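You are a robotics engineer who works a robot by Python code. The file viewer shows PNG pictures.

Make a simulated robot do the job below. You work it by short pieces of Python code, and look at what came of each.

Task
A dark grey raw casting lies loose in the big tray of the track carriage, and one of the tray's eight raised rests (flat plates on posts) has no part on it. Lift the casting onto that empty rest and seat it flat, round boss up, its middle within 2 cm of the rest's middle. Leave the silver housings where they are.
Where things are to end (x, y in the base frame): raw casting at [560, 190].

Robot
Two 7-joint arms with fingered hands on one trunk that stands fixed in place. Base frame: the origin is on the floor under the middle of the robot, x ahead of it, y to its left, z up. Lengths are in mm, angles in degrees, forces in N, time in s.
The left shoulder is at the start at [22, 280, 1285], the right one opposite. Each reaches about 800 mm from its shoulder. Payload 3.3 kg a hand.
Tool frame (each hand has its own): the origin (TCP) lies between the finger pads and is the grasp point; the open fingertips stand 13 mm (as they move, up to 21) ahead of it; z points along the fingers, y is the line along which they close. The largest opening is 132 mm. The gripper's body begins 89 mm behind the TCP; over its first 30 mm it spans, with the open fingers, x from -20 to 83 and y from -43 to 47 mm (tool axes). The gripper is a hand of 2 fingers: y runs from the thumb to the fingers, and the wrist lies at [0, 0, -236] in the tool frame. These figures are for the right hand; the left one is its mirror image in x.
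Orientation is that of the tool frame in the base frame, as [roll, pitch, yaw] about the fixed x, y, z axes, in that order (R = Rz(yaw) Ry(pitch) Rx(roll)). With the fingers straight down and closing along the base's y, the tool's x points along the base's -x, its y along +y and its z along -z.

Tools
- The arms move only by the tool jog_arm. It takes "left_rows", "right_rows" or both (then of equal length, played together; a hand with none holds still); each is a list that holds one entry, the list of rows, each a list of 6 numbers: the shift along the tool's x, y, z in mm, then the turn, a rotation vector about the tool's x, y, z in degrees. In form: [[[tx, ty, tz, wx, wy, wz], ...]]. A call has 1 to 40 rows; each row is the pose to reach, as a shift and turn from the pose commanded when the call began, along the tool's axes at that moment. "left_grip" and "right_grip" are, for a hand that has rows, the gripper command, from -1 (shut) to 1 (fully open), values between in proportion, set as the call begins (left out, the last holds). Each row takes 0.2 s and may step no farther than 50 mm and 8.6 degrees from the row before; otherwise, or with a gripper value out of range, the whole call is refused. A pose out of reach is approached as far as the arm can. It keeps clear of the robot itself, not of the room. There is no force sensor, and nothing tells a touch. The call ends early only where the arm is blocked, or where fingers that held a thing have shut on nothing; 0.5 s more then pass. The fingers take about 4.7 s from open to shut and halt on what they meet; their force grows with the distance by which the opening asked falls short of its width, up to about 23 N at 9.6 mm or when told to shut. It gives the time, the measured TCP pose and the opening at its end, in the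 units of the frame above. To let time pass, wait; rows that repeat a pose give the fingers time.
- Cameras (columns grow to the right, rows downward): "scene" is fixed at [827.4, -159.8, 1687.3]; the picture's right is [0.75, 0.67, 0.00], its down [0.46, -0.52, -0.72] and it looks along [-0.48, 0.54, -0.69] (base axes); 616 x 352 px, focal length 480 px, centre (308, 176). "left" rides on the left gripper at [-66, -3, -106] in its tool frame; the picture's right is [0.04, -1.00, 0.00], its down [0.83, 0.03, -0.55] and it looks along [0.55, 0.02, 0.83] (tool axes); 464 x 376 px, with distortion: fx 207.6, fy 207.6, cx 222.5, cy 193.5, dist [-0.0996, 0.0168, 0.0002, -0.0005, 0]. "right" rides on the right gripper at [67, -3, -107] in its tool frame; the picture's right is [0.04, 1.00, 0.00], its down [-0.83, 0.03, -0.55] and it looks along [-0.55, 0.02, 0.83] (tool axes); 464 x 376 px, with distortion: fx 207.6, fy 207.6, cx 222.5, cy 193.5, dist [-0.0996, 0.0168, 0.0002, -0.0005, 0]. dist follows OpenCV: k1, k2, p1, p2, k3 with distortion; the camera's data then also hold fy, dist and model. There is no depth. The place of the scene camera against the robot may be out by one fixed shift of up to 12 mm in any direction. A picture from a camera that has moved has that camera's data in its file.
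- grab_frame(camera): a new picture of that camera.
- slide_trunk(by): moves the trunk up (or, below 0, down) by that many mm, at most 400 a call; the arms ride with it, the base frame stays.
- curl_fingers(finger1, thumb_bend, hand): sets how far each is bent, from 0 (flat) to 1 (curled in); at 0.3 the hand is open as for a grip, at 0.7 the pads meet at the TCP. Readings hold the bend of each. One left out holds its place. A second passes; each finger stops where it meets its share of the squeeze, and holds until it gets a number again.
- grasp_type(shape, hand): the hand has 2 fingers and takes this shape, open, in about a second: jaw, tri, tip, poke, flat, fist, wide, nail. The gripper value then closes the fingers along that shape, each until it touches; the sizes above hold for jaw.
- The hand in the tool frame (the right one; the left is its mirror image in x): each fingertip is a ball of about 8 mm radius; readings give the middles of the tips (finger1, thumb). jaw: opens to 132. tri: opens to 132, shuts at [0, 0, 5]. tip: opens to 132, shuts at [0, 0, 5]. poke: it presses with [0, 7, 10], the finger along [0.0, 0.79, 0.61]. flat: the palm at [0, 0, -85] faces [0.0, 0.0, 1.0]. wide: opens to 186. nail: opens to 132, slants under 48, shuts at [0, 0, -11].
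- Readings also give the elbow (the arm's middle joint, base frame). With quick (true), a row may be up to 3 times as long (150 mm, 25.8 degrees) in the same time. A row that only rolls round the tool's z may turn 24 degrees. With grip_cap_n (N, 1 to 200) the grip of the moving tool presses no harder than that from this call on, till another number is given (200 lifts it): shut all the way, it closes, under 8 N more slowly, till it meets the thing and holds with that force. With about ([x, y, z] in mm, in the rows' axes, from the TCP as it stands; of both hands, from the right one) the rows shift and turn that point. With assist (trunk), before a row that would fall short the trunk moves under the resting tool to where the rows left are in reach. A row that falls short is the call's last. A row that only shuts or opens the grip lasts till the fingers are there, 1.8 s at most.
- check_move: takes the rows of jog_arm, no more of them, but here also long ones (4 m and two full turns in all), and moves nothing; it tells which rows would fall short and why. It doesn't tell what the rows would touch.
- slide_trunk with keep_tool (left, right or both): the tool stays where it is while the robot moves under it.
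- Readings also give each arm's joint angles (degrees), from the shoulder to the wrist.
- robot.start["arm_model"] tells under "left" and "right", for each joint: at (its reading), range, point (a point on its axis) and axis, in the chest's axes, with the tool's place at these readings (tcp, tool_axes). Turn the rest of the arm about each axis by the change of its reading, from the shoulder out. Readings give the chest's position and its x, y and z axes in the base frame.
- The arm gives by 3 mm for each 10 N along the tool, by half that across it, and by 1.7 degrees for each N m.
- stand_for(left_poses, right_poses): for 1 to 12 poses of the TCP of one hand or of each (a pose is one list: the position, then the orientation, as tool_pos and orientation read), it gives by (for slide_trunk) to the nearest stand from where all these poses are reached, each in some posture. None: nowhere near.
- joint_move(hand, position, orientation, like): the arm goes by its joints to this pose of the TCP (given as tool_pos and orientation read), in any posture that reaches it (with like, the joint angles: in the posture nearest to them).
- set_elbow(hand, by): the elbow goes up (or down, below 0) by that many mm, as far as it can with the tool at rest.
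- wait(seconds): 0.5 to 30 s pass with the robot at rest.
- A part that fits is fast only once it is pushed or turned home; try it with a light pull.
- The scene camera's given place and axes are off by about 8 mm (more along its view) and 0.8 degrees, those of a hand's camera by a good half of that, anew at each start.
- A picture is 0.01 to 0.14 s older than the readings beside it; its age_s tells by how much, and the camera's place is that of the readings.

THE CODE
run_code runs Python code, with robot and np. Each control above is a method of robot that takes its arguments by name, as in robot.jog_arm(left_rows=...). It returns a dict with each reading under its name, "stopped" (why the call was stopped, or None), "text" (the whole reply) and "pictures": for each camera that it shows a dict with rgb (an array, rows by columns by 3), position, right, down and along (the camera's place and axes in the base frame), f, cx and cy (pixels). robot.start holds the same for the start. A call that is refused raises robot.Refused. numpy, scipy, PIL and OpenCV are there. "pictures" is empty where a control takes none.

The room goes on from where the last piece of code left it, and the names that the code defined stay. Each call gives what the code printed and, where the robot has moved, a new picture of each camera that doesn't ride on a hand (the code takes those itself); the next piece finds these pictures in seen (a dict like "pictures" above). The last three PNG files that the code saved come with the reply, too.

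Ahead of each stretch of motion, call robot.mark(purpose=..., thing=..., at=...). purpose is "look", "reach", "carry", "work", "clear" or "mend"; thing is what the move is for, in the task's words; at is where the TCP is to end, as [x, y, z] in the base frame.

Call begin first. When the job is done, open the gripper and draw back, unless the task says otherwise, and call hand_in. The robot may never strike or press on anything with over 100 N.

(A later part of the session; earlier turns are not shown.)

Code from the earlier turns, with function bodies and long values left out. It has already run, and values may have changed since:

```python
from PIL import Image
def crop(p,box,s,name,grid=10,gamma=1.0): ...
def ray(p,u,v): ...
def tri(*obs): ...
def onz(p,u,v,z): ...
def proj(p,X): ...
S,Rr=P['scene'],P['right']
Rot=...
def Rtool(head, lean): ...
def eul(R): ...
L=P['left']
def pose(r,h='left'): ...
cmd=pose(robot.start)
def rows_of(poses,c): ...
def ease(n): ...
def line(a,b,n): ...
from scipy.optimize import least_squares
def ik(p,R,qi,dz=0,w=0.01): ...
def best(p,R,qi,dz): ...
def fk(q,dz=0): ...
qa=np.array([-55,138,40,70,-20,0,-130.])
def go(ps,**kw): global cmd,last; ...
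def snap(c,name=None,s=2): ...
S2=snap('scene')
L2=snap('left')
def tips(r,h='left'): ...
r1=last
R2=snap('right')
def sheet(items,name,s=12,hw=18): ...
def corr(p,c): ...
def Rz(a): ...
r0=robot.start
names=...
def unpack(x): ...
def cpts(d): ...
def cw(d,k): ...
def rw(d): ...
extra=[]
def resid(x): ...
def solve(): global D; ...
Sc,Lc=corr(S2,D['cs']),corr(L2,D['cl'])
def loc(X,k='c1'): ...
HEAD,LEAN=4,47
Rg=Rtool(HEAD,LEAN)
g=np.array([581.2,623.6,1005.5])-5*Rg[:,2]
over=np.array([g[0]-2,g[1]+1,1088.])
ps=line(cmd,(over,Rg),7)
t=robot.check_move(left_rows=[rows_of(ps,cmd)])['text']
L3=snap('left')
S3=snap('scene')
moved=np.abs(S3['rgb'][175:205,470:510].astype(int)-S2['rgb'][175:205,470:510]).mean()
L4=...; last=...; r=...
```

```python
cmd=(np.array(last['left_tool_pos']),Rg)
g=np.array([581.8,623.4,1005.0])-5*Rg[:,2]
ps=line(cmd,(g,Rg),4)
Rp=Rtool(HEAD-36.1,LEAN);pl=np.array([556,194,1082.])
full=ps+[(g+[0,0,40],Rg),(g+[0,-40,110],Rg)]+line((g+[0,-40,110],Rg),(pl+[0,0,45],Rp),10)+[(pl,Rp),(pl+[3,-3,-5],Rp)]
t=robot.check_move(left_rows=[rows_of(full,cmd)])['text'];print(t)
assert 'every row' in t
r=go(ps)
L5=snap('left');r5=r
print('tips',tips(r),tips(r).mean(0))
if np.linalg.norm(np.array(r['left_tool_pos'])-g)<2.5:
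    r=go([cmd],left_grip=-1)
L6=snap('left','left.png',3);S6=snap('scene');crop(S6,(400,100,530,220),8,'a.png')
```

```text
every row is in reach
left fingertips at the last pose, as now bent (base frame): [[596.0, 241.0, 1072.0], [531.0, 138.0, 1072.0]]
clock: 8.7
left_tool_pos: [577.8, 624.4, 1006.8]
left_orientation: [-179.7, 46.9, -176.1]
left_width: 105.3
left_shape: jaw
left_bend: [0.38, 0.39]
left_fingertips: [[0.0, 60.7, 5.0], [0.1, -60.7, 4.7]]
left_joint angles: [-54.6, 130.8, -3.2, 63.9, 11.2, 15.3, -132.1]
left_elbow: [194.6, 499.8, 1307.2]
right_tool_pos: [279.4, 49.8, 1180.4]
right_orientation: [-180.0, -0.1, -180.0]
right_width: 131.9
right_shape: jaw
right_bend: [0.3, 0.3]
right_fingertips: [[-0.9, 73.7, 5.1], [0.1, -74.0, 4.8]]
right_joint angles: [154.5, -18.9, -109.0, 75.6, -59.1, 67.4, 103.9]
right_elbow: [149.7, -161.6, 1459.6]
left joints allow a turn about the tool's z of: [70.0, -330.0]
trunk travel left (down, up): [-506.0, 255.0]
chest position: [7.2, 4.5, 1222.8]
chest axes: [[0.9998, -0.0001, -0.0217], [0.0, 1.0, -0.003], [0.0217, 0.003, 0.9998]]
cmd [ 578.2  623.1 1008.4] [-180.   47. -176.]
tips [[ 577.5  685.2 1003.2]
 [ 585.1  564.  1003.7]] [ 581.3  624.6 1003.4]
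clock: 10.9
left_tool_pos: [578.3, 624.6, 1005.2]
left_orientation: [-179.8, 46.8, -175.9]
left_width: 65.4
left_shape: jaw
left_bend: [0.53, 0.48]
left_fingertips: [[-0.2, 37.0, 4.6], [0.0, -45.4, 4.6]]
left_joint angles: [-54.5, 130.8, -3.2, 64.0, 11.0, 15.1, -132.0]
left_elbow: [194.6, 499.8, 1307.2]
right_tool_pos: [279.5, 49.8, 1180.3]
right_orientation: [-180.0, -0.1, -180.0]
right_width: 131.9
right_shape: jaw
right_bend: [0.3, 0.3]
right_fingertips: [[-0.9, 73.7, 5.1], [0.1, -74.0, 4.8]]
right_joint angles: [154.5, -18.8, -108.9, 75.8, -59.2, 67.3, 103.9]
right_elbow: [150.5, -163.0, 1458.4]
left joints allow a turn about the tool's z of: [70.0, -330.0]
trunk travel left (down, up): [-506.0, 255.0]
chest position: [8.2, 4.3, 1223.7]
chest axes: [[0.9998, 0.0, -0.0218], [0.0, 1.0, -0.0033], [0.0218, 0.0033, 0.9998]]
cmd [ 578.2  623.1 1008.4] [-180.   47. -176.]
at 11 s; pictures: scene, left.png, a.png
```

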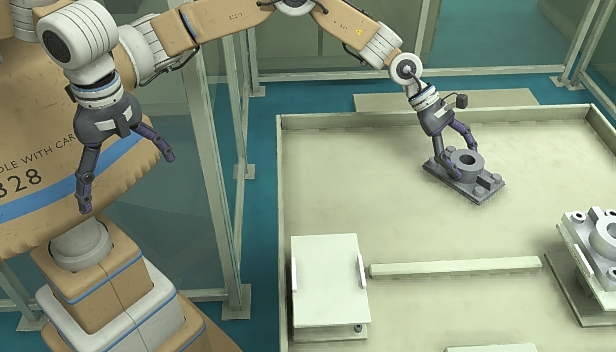

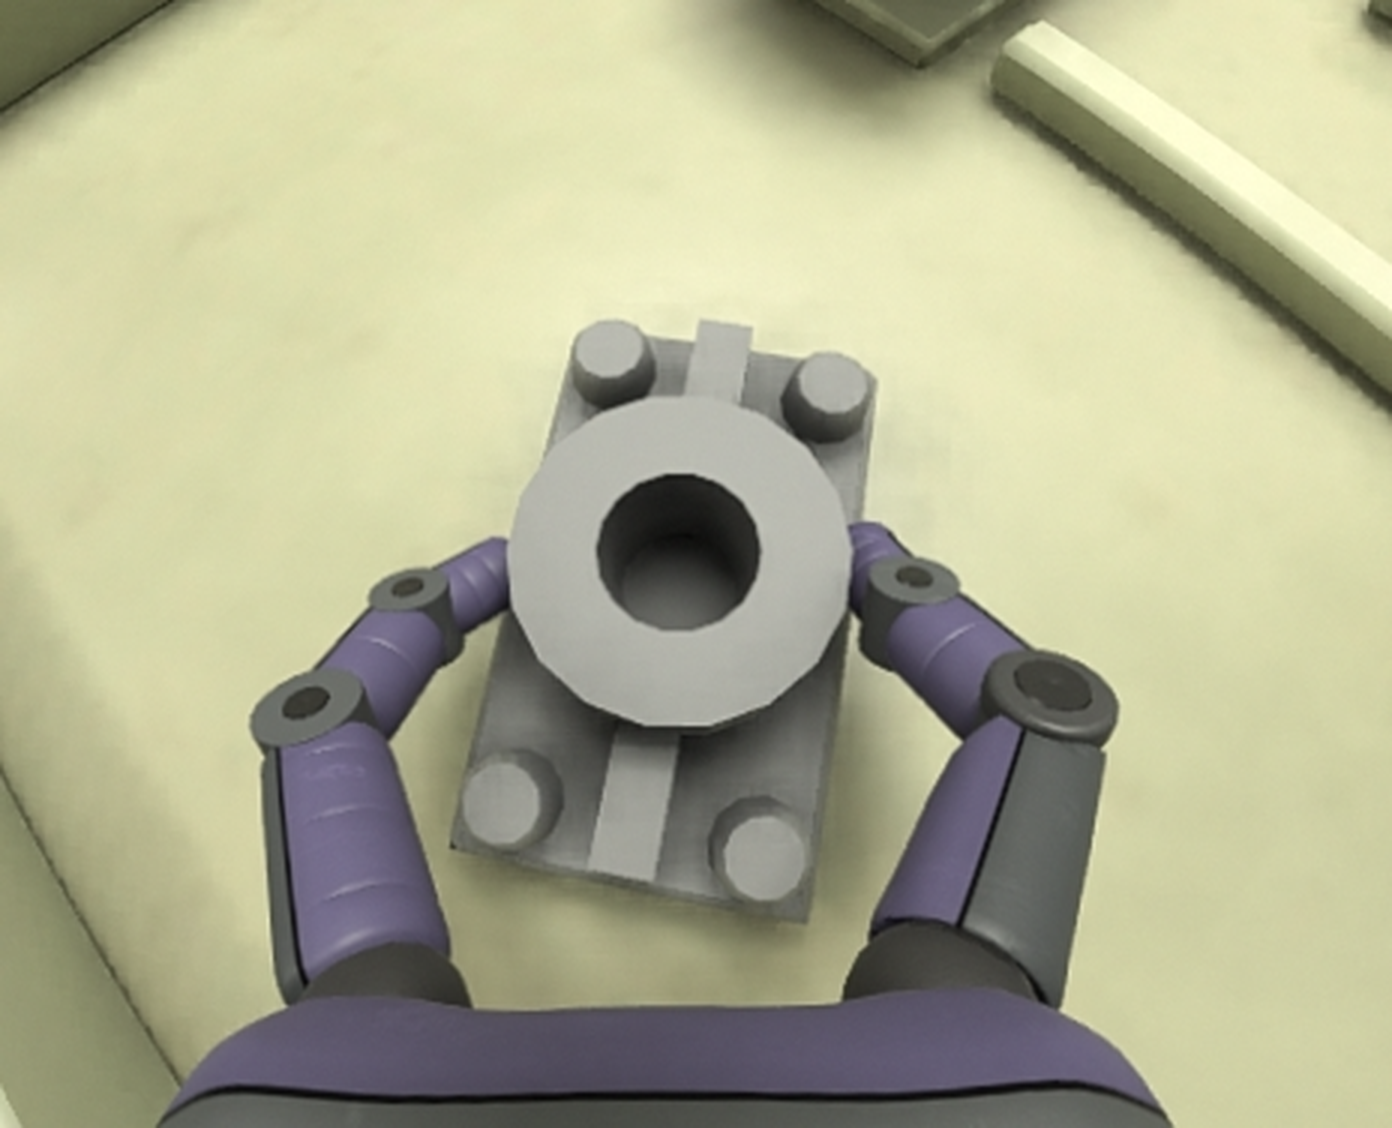

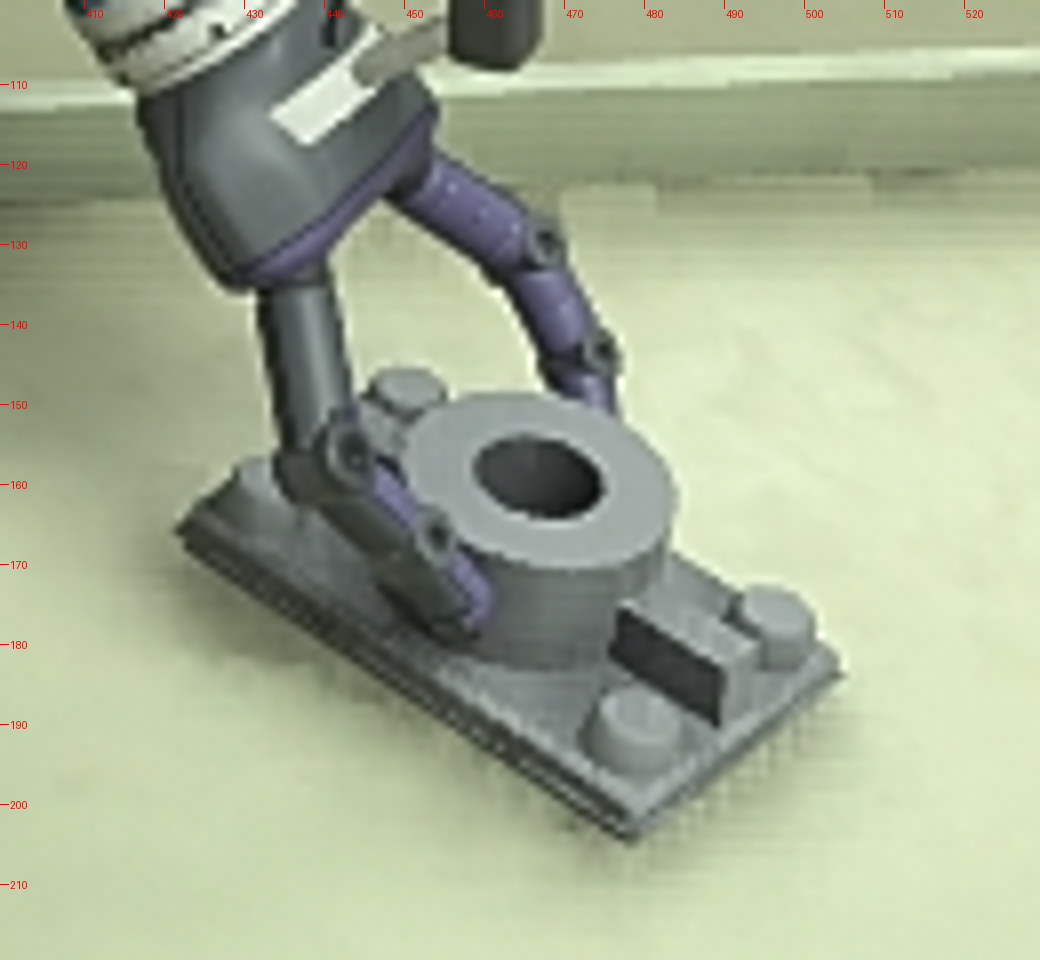

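```python
r6=last
robot.mark(purpose='carry',thing='raw casting',at=[558,197,1080])
r=go(line(cmd,(cmd[0]+[0,-3,35],Rg),5));r7=r
L7=snap('left','left.png',3);S7=snap('scene');crop(S7,(400,90,530,210),8,'a.png')
```

```text
clock: 12.3
left_tool_pos: [578.9, 621.9, 1041.9]
left_orientation: [179.7, 46.9, -176.2]
left_width: 65.4
left_shape: jaw
left_bend: [0.53, 0.48]
left_fingertips: [[0.2, 36.8, 4.0], [0.0, -45.4, 4.6]]
left_joint angles: [-46.9, 132.5, -6.5, 67.2, 8.3, 16.9, -131.8]
left_elbow: [186.0, 498.8, 1332.7]
right_tool_pos: [280.4, 50.3, 1180.3]
right_orientation: [-179.9, -0.1, -180.0]
right_width: 131.9
right_shape: jaw
right_bend: [0.3, 0.3]
right_fingertips: [[-0.9, 73.7, 5.1], [0.1, -74.0, 4.8]]
right_joint angles: [154.5, -18.6, -108.7, 76.0, -59.2, 67.2, 104.0]
right_elbow: [150.5, -160.9, 1459.3]
left joints allow a turn about the tool's z of: [70.0, -340.0]
trunk travel left (down, up): [-506.0, 255.0]
chest position: [8.6, 4.3, 1223.0]
chest axes: [[0.9997, -0.0001, -0.0227], [0.0, 1.0, -0.004], [0.0227, 0.004, 0.9997]]
cmd [ 578.2  620.1 1043.4] [-180.   47. -176.]
at 12 s; pictures: scene, left.png, a.png
```

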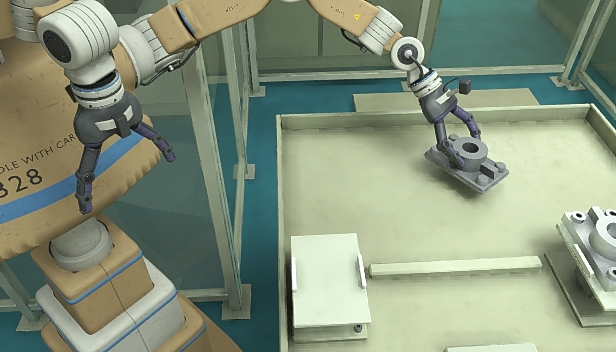

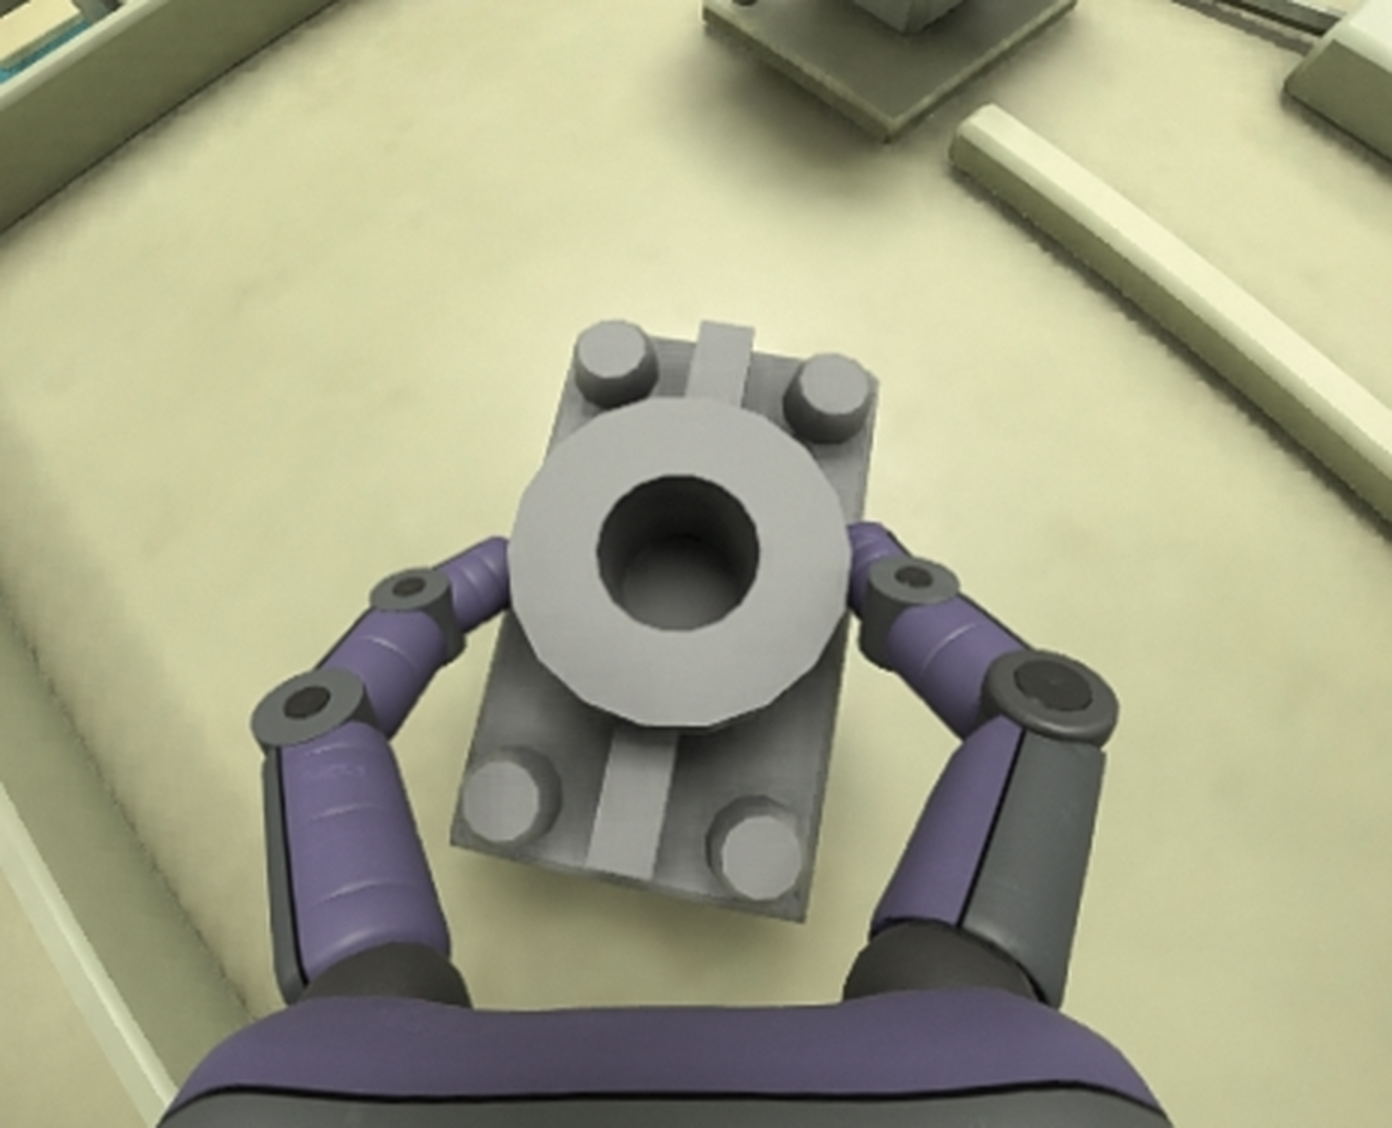

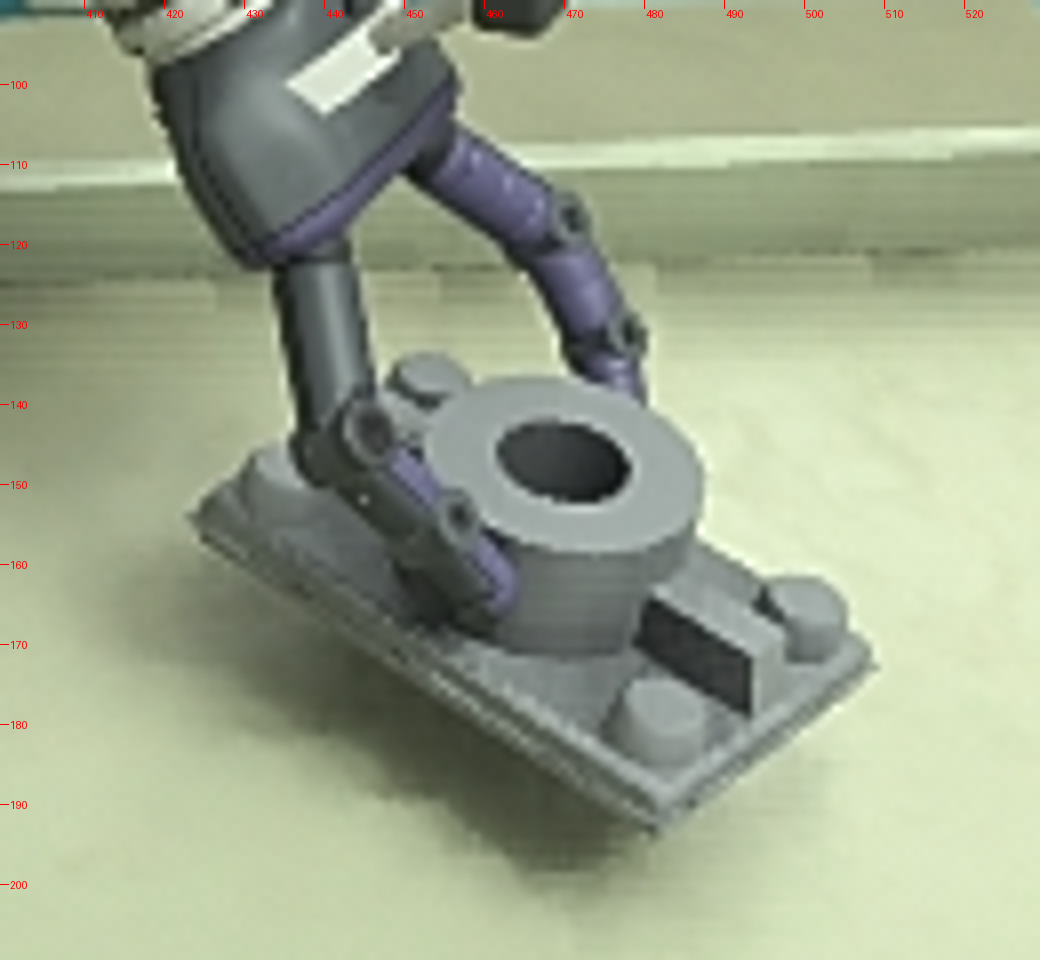

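```python
def fitcast(views,x0):
    def f(x):
        X=cpts(D)@Rot.from_euler('xyz',x[3:],degrees=True).as_matrix().T+x[:3]
        return np.concatenate([(proj(p,X[idx])-np.array(uv)).ravel() for p,idx,uv in views])
    s=least_squares(f,x0);return s.x,s.fun
u3=lambda pts:(np.array(pts)+.5)/3-.5
x4,e=fitcast([(corr(L4,D['cl']),[0,1,2,3,4],u3([(659,561),(730,821),(797,411),(605,381),(509,774)]))],[580,620,1019,0,0,-9]);print('on tray',x4,e)
x7,e=fitcast([(corr(L7,D['cl']),[0,1,2,3,4],u3([(678,552),(760,856),(834,382),(614,349),(501,800)]))],[580,620,1055,0,0,-9]);print('held',x7,e)
x7b,e=fitcast([(corr(L7,D['cl']),[0,1,2,3,4],u3([(678,552),(760,856),(834,382),(614,349),(501,800)])),(corr(S7,D['cs']),[0,2,3,4],[(470,147.2),(483.3,177.6),(501,164.6),(453.8,136.5)])],x7);print('held2',x7b,e)
p7,R7=pose(r7)
dy=-44.9-x7b[5]
off=Rz(dy)@(p7-x7b[:3])
Rp=Rz(dy)@Rg
pl=np.array([559.4,191.8,1092.8])+off
print(dy,pl)
a=cmd[0];b=pl+[0,0,28]
c1=a+[0,-50,85];c2=b+[0,130,30]
ps=[]
for s in ease(20):
    p=(1-s)**3*a+3*s*(1-s)**2*c1+3*s*s*(1-s)*c2+s**3*b
    ps.append((p,Rz(dy*(a[1]-p[1])/(a[1]-b[1]))@Rg))
print(np.array([p for p,_ in ps]))
t=robot.check_move(left_rows=[rows_of(ps+[(pl-[0,0,3],Rp)],cmd)])['text'];print(t)
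assert 'every row' in t
robot.mark(purpose='carry',thing='raw casting',at=pl.tolist())
r8=go(ps)
L8=snap('left','left.png',3);S8=snap('scene');R8=snap('right');crop(S8,(265,200,395,345),8,'a.png');crop(R8,(200,180,380,330),6,'b.png')
```

```text
on tray [ 582.1  623.4 1017.7    0.4   -0.5   -8.9] [-0.2 -0.2 -0.  -0.   0.1  0.3 -0.1 -0.2  0.2  0.1]
held [ 582.2  615.8 1052.8    0.    -0.5   -9.2] [-0.2 -0.3 -0.2  0.2  0.   0.4 -0.1 -0.4  0.5  0.1]
held2 [ 582.1  615.8 1053.3    0.2   -0.6   -9.1] [-0.2 -0.4 -0.1  0.4  0.   0.2 -0.4 -0.7  0.3  0.4  0.3  0.5 -0.4  0.2
 -0.3  0.3  0.2  0.6]
-35.804491773971776 [ 560.4  198.6 1081.4]
[[ 578.1  619.  1045.2]
 [ 578.1  615.5 1050.4]
 [ 578.   609.  1058.1]
 [ 577.6  598.7 1067.6]
 [ 577.   583.8 1078. ]
 [ 576.   564.  1088.5]
 [ 574.7  539.  1098.4]
 [ 573.1  509.4 1107.1]
 [ 571.3  475.8 1114.2]
 [ 569.3  439.4 1119.5]
 [ 567.3  401.7 1122.9]
 [ 565.5  364.1 1124.4]
 [ 563.8  328.3 1124.3]
 [ 562.5  295.4 1122.8]
 [ 561.6  266.6 1120.4]
 [ 560.9  242.5 1117.4]
 [ 560.6  223.5 1114.4]
 [ 560.4  209.8 1111.8]
 [ 560.4  201.5 1110.1]
 [ 560.4  198.6 1109.4]]
every row is in reach
left fingertips at the last pose, as now bent (base frame): [[584.0, 229.0, 1073.0], [541.0, 159.0, 1073.0]]
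clock: 16.6
left_tool_pos: [562.7, 199.6, 1108.4]
left_orientation: [180.0, 46.8, 148.1]
left_width: 65.3
left_shape: jaw
left_bend: [0.53, 0.48]
left_fingertips: [[0.2, 36.8, 4.0], [0.0, -45.4, 4.6]]
left_joint angles: [-45.4, 144.0, 43.4, 103.5, -24.8, 1.7, -140.9]
left_elbow: [216.6, 438.4, 1378.5]
right_tool_pos: [280.2, 49.9, 1180.1]
right_orientation: [-179.9, -0.1, -180.0]
right_width: 131.9
right_shape: jaw
right_bend: [0.3, 0.3]
right_fingertips: [[-0.9, 73.7, 5.1], [0.1, -74.0, 4.8]]
right_joint angles: [154.5, -19.1, -108.8, 75.7, -59.2, 67.3, 104.1]
right_elbow: [149.3, -162.8, 1457.1]
left joints allow a turn about the tool's z of: [30.0, -320.0]
trunk travel left (down, up): [-506.0, 255.0]
chest position: [8.3, 2.3, 1224.1]
chest axes: [[0.9997, 0.0, -0.0227], [0.0, 1.0, -0.0021], [0.0227, 0.0021, 0.9997]]
cmd [ 560.4  198.6 1109.4] [-180.    47.   148.2]
at 17 s; pictures: scene, left.png, a.png, b.png
```

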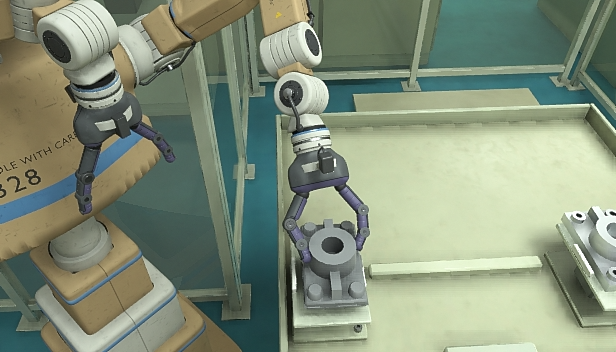

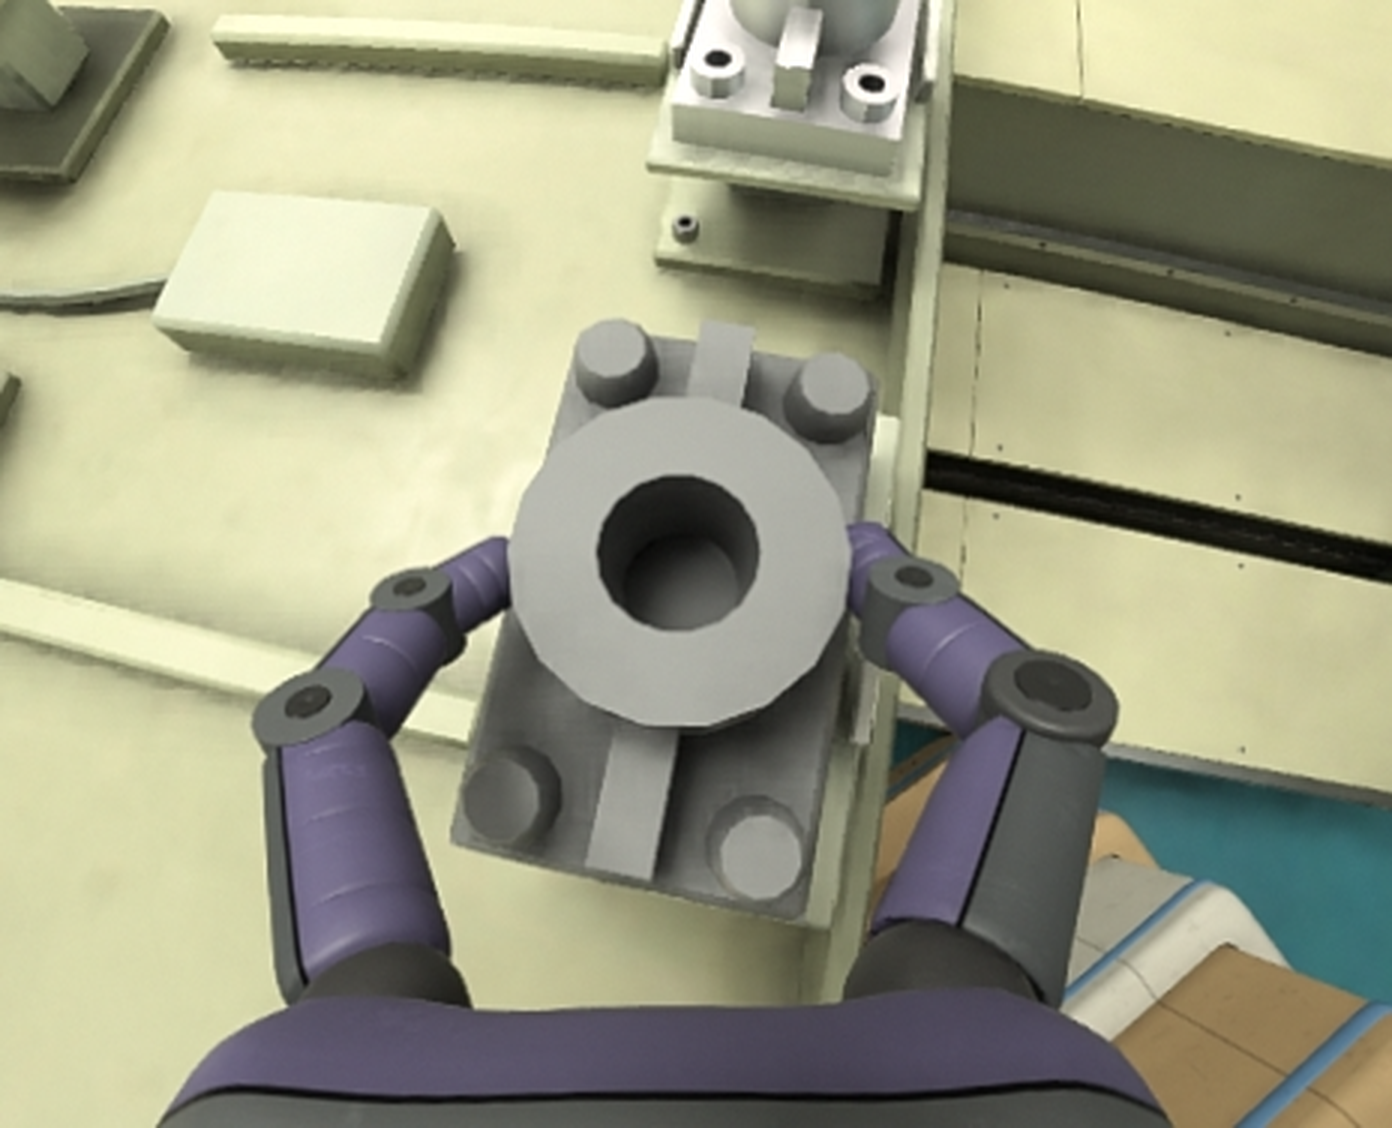

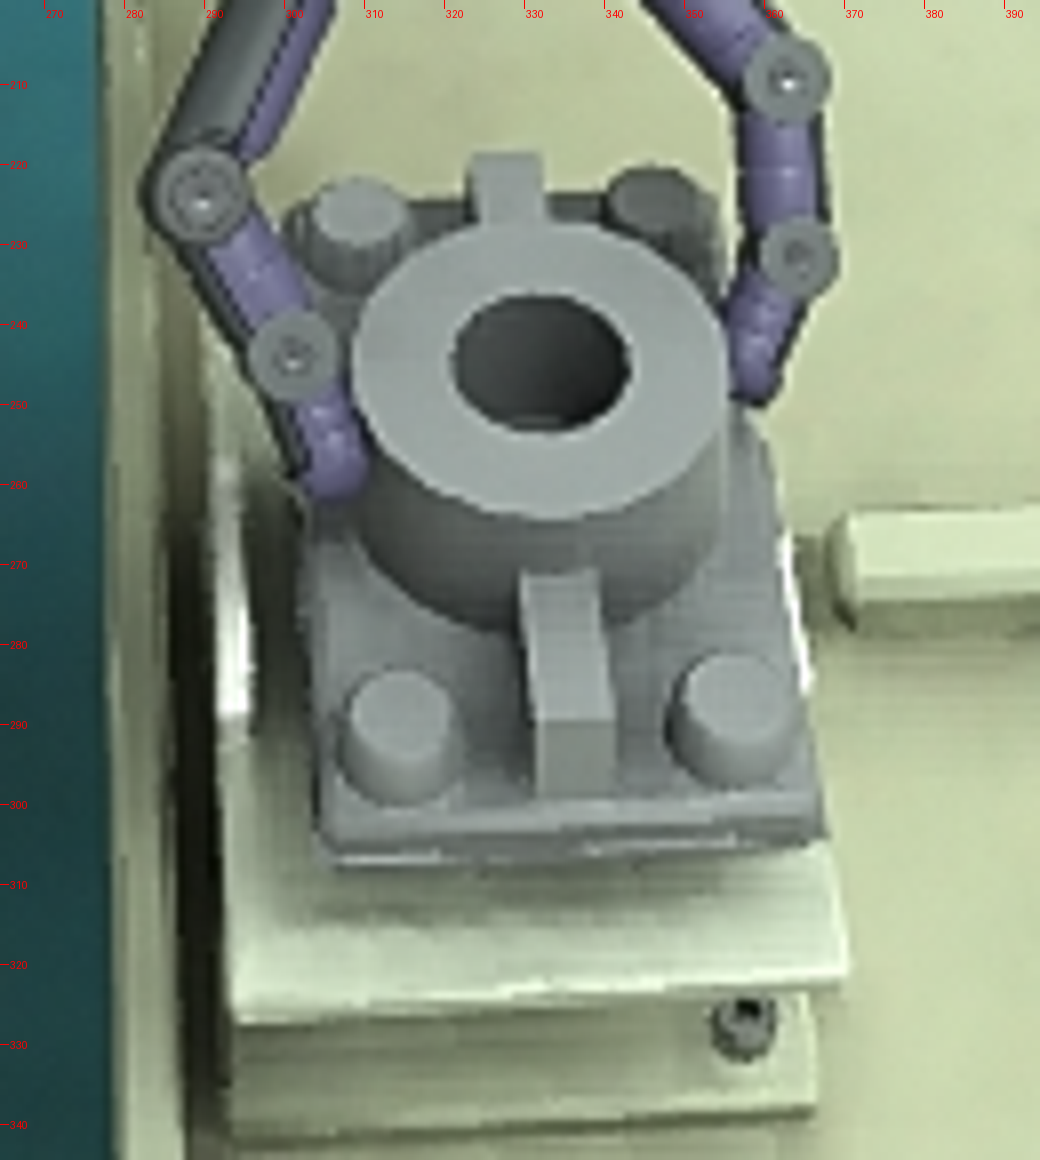

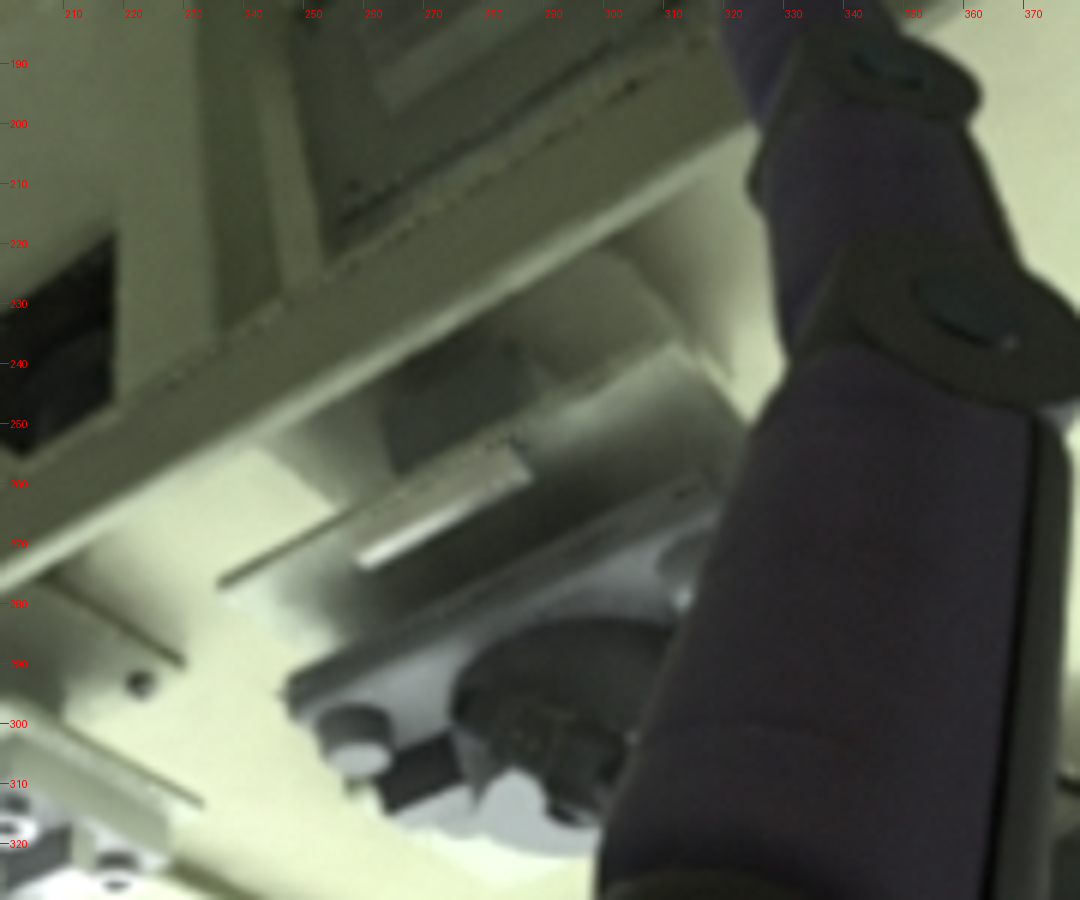

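```python
Sc,Lc,Rc=corr(S8,D['cs']),corr(L8,D['cl']),corr(R8,D['cr'])
uvL=u3([(678,552),(760,856),(834,382),(614,349),(501,800)])
uvS=[(332.2,244.7),(309.3,225.8),(314.5,288.5),(355.8,286),(346.4,224.3)]
x0=[560,190,1120,0,0,-45]
print(*fitcast([(Lc,[0,1,2,3,4],uvL)],x0));print(*fitcast([(Sc,[0,1,2,3,4],uvS)],x0))
x8,e=fitcast([(Lc,[0,1,2,3,4],uvL),(Sc,[0,1,2,3,4],uvS),(Rc,[2],[(259.3,306)])],x0);print(x8,e)
print('rest',rw(D));print(proj(Lc,rw(D)),u3([(830,927),(897,417)]));print(proj(Rc,rw(D)))
print(tri((Sc,290.5,235.5),(Lc,*u3([(830,927)])[0]),(Rc,312,237.5)),tri((Sc,293.7,325.5),(Lc,*u3([(897,417)])[0]),(Rc,235.5,278)))
rl=lambda X:Rz(-44.9).T@(X-D['rest'][:3])
print('lip top',rl(tri((Sc,294,257),(Rc,287,258.5))[0]),rl(tri((Sc,294,288.5),(Rc,259.5,273.5))[0]))
print('lip inner feet',rl(onz(Sc,296.3,292.5,1042.8)),rl(onz(Sc,361.3,288.5,1042.8)))
print('casting',rl(x8[:3]))
print('bottom corner',rl(tri((Sc,305.5,308.5),(Rc,247,293))[0]))
Rx=Rot.from_euler('xyz',x8[3:],degrees=True).as_matrix()
for h in (46,48,50,52): print(h,proj(Rc,x8[:3]+Rx@[73,-44,-h]),proj(Sc,x8[:3]+Rx@[73,-44,-h]))
```

```text
[ 561.2  192.5 1118.3   -0.2   -0.5  -45. ] [-0.2 -0.3 -0.2  0.2  0.   0.4 -0.1 -0.4  0.5  0.1]
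[ 563.3  194.7 1120.7   -0.2   -0.5  -44.8] [-0.3 -0.2  0.2  0.1  0.1 -0.1  0.1  0.3 -0.2 -0. ]
[ 561.4  193.1 1119.    -0.1   -0.4  -44.9] [-1.1 -0.5 -0.8  0.6 -0.7  0.2 -1.1 -0.6 -0.6  0.6 -2.   0.5 -1.3  0.7
 -1.7  0.5 -1.8  0.9 -1.8  0.5 -1.2  1. ]
rest [[ 459.9  211.4 1042.8]
 [ 539.6  291.3 1042.8]
 [ 659.   172.3 1042.8]
 [ 579.3   92.3 1042.8]]
[[272.9 310.2]
 [150.7 283.2]
 [192.1 121.4]
 [296.3 138.6]] [[276.3 308.7]
 [298.7 138.7]]
[[312.2 238.1]
 [339.3 267.8]
 [268.5 301.3]
 [235.6 280. ]]
(array([ 459.5,  210.1, 1042.9]), [1.6, 2.0, 1.1]) (array([ 578. ,   91.4, 1040.8]), [1.3, 2.0, 1.6])
lip top [-30.2 -52.4   9.6] [ 29.3 -54.1  10.8]
lip inner feet [ 29.5 -50.7   0. ] [28.3 50.6  0. ]
casting [ 0.5  2.3 76.2]
bottom corner [ 72.9 -38.6  24.7]
46 [[245.8 295.5]] [[303.4 306.9]]
48 [[245.7 294.5]] [[303.4 307.6]]
50 [[245.6 293.5]] [[303.4 308.4]]
52 [[245.5 292.5]] [[303.4 309.1]]
at 17 s; pictures: none, as the robot has not moved
```

```python
sh=Rz(-44.9)@np.array([-0.5,-4.0,0])
a=cmd[0]
ps=[(a+sh*f+[0,0,-d],Rp) for f,d in [(.35,2),(.8,6),(1,11),(1,17),(1,22),(1,25.5),(1,28)]]
robot.mark(purpose='carry',thing='raw casting',at=ps[-1][0].tolist())
r9=go(ps)
L9=snap('left','left.png',3);S9=snap('scene');R9=snap('right');crop(S9,(265,200,395,345),8,'a.png');crop(R9,(220,220,340,330),9,'b.png',gamma=.7)
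```

```text
clock: 18.2
left_tool_pos: [557.9, 196.4, 1085.3]
left_orientation: [180.0, 47.2, 148.2]
left_width: 65.3
left_shape: jaw
left_bend: [0.52, 0.48]
left_fingertips: [[0.2, 36.8, 4.0], [-0.3, -45.1, 4.5]]
left_joint angles: [-48.2, 143.9, 42.3, 105.2, -22.2, -2.4, -141.6]
left_elbow: [224.6, 433.9, 1369.6]
right_tool_pos: [280.0, 48.3, 1179.7]
right_orientation: [-180.0, -0.1, -180.0]
right_width: 131.9
right_shape: jaw
right_bend: [0.3, 0.3]
right_fingertips: [[-0.9, 73.7, 5.1], [0.1, -74.0, 4.8]]
right_joint angles: [154.4, -19.1, -108.8, 75.6, -59.1, 67.3, 104.1]
right_elbow: [149.3, -162.8, 1457.1]
left joints allow a turn about the tool's z of: [30.0, -320.0]
trunk travel left (down, up): [-506.0, 255.0]
chest position: [6.4, 2.4, 1223.6]
chest axes: [[0.9998, 0.0, -0.0217], [0.0, 1.0, -0.0019], [0.0217, 0.0019, 0.9998]]
cmd [ 557.2  196.1 1081.4] [-180.    47.   148.2]
at 18 s; pictures: scene, left.png, a.png, b.png
```

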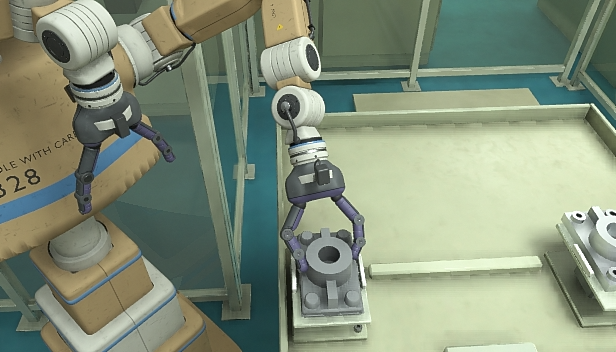

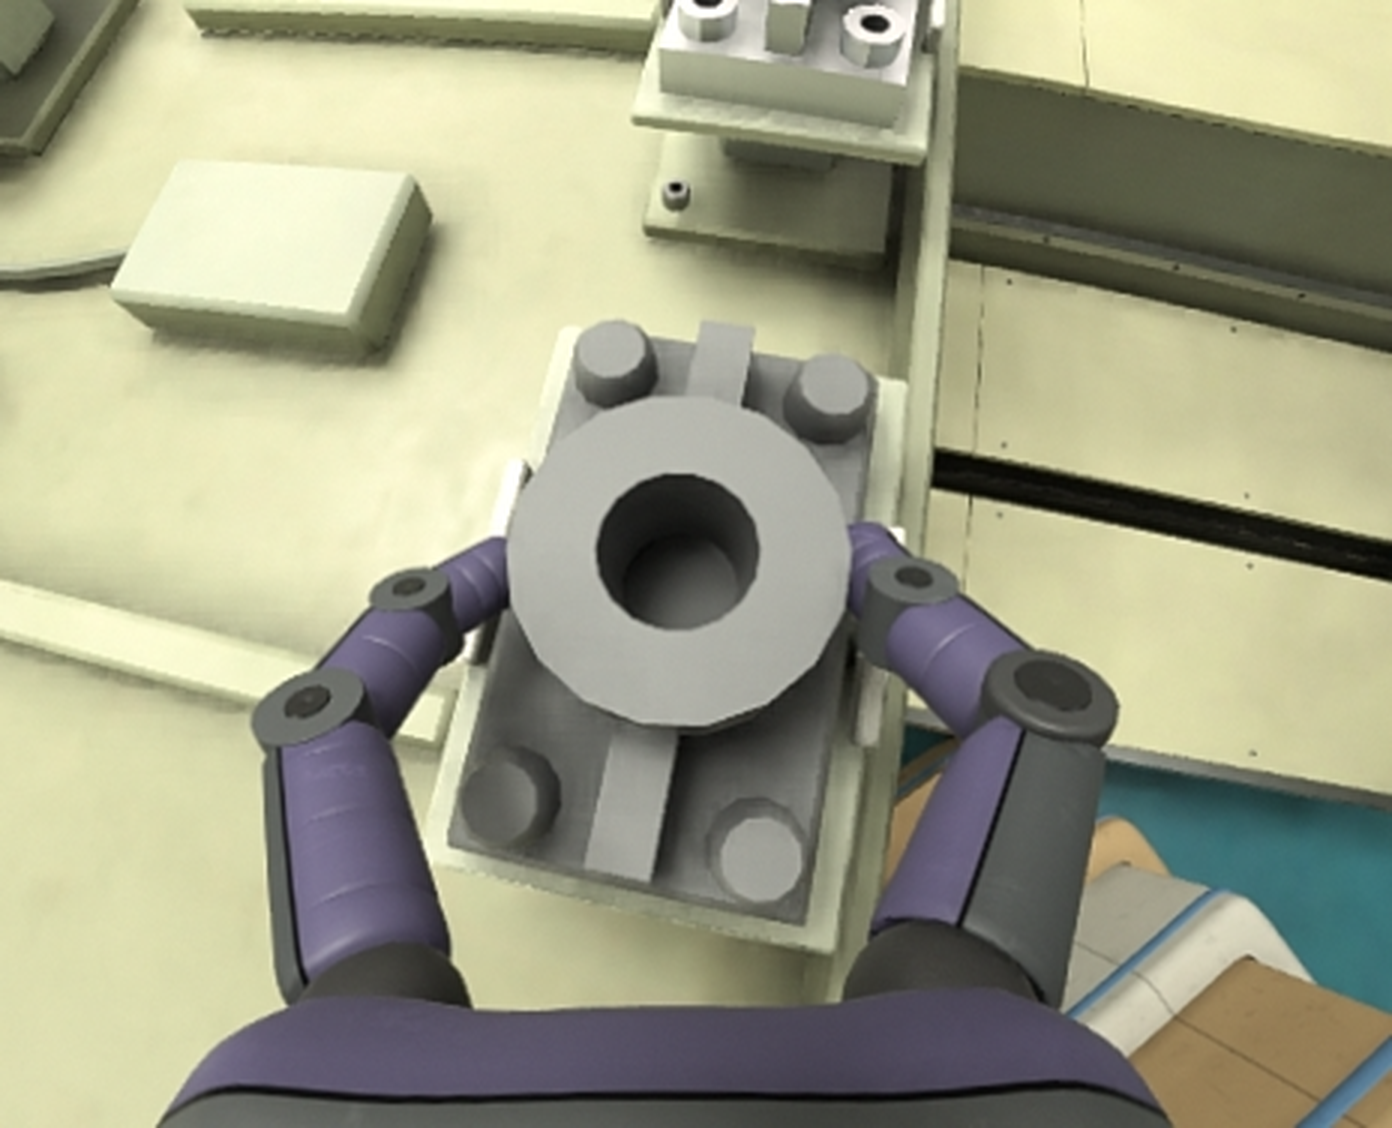

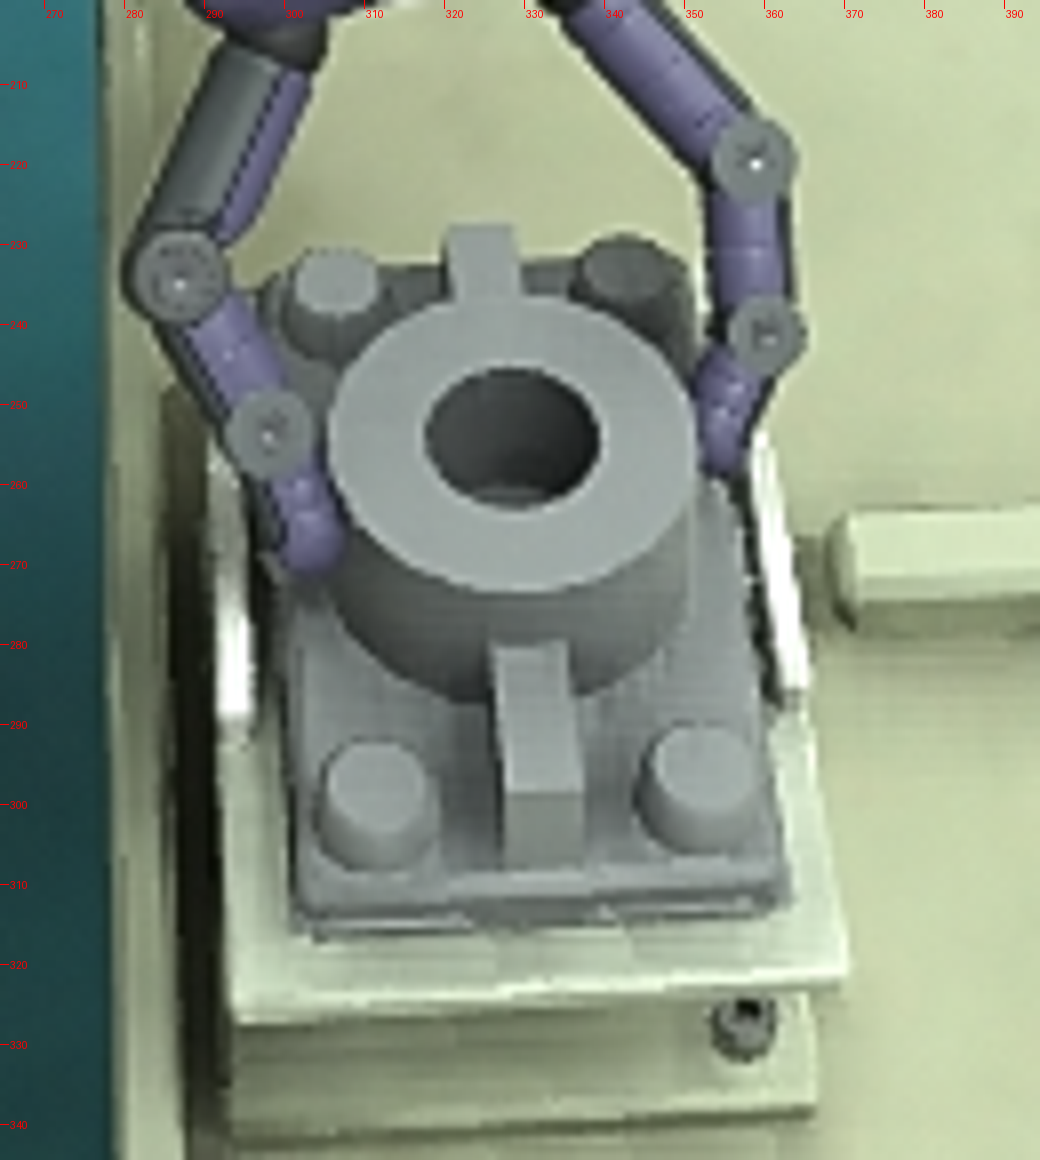

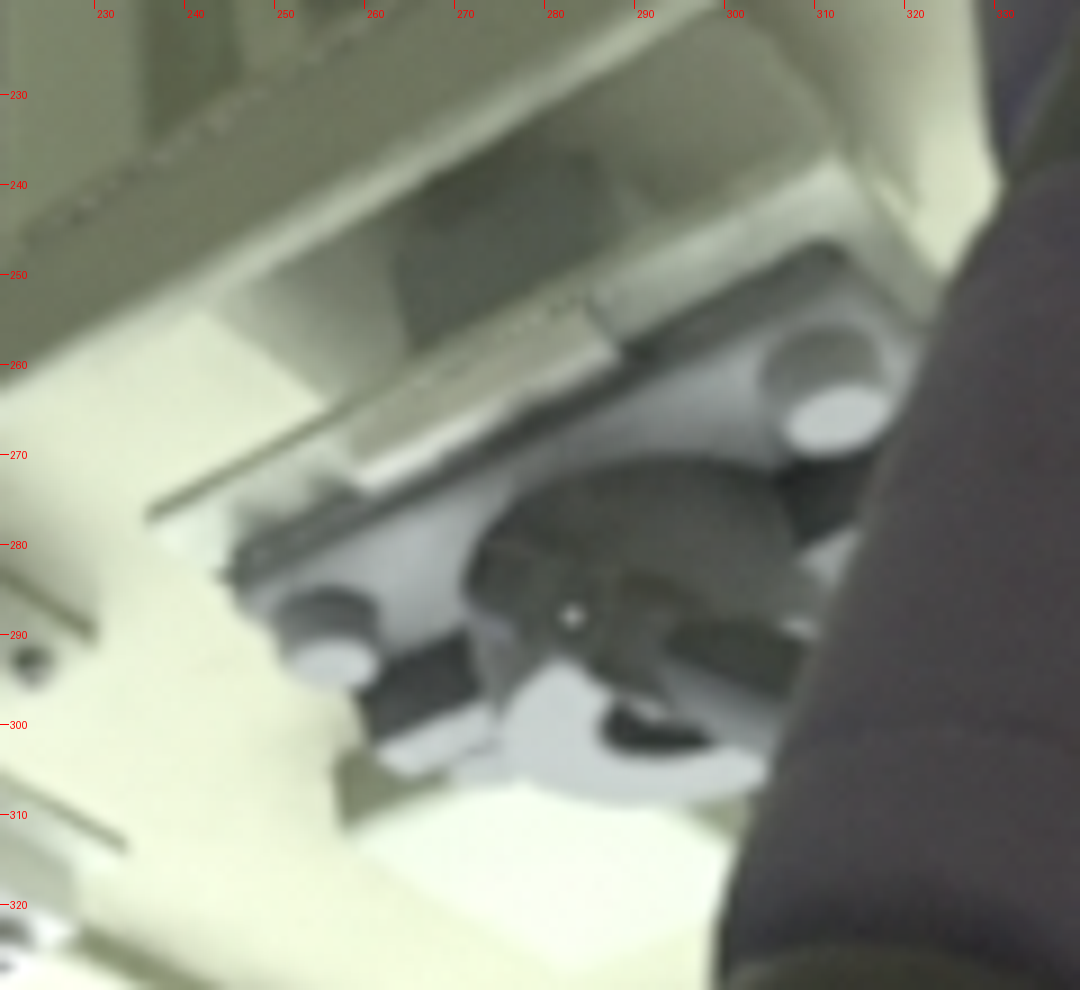

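```python
Lc=corr(L9,D['cl'])
x9,e=fitcast([(Lc,[0,1,2,3,4],u3([(677.5,551),(760,857),(834,382),(614,349),(499.5,801)]))],x0);print(x9)
uv=u3([(835,950),(425,862),(561,326),(907,380)])
s=least_squares(lambda t:(proj(Lc,rw(D)+t)-uv).ravel(),np.zeros(3));rc=D['rest'][:3]+s.x;print('rest',rc,s.fun,'rel',x9[:3]-rc)
assert x9[2]-rc[2]<54
back=cmd[0]-75*Rp[:,2]+[0,0,45]
t=robot.check_move(left_rows=[rows_of(line(cmd,(back,Rp),7),cmd)])['text'];print(t)
assert 'every row' in t
robot.mark(purpose='clear',thing='raw casting',at=back.tolist())
r=go([cmd],left_grip=0.6)
assert r['left_width']>90
r=go(line(cmd,(back,Rp),7),left_grip=1)
L10=snap('left','left.png',3);S10=snap('scene');R10=snap('right');crop(S10,(265,200,395,345),8,'a.png');crop(R10,(220,220,340,330),9,'b.png',gamma=.7)
```

```text
[ 559.2  189.9 1095.8   -0.1   -0.6  -44.9]
rest [ 559.3  188.6 1041.2] [-0.4  0.8 -1.1 -1.2  1.7  0.1  0.3  0.4] rel [-0.2  1.3 54.6]
Traceback (most recent call last):
  File "code24", line 5, in <module>
    assert x9[2]-rc[2]<54
           ^^^^^^^^^^^^^^
AssertionError
at 18 s; pictures: none, as the robot has not moved
```

```python
Sc,Rc=corr(S9,D['cs']),corr(R9,D['cr'])
for k,a,b in [('rest D',(293.7,325.5),(235.7,277.8)),('rest A',(290.5,235.5),(312.5,237.5)),('bottom corner',(302.3,317.3),(245.8,280.3)),('flash',(301,314),(243.8,283.2)),('s2',(311.5,297.5),(256.7,293.3)),('s1',(306.5,234.3),(312.5,266.2))]:
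    X,e=tri((Sc,*a),(Rc,*b));print(k,rl(X),e)
print(rl(onz(Rc,311,246,1042.8)),rl(onz(Rc,312.5,237.5,1042.8)))
crop(S9,(285,245,375,330),12,'a.png');crop(L9,(135,140,310,325),6,'b.png')
```

```text
rest D [ 83.7 -57.2  -3.3] [0.6, 0.6]
rest A [-84.7 -56.1  -0.8] [0.1, 0.1]
bottom corner [ 71.9 -42.9   0.2] [1.0, 1.0]
flash [ 72.9 -46.1   8.7] [1.0, 1.0]
s2 [ 58.1 -29.3  28.7] [0.3, 0.3]
s1 [-59.5 -30.2  30.3] [0.7, 0.7]
[-72.8 -40.2   0. ] [-84.8 -57.2   0. ]
at 18 s; pictures: a.png, b.png
```

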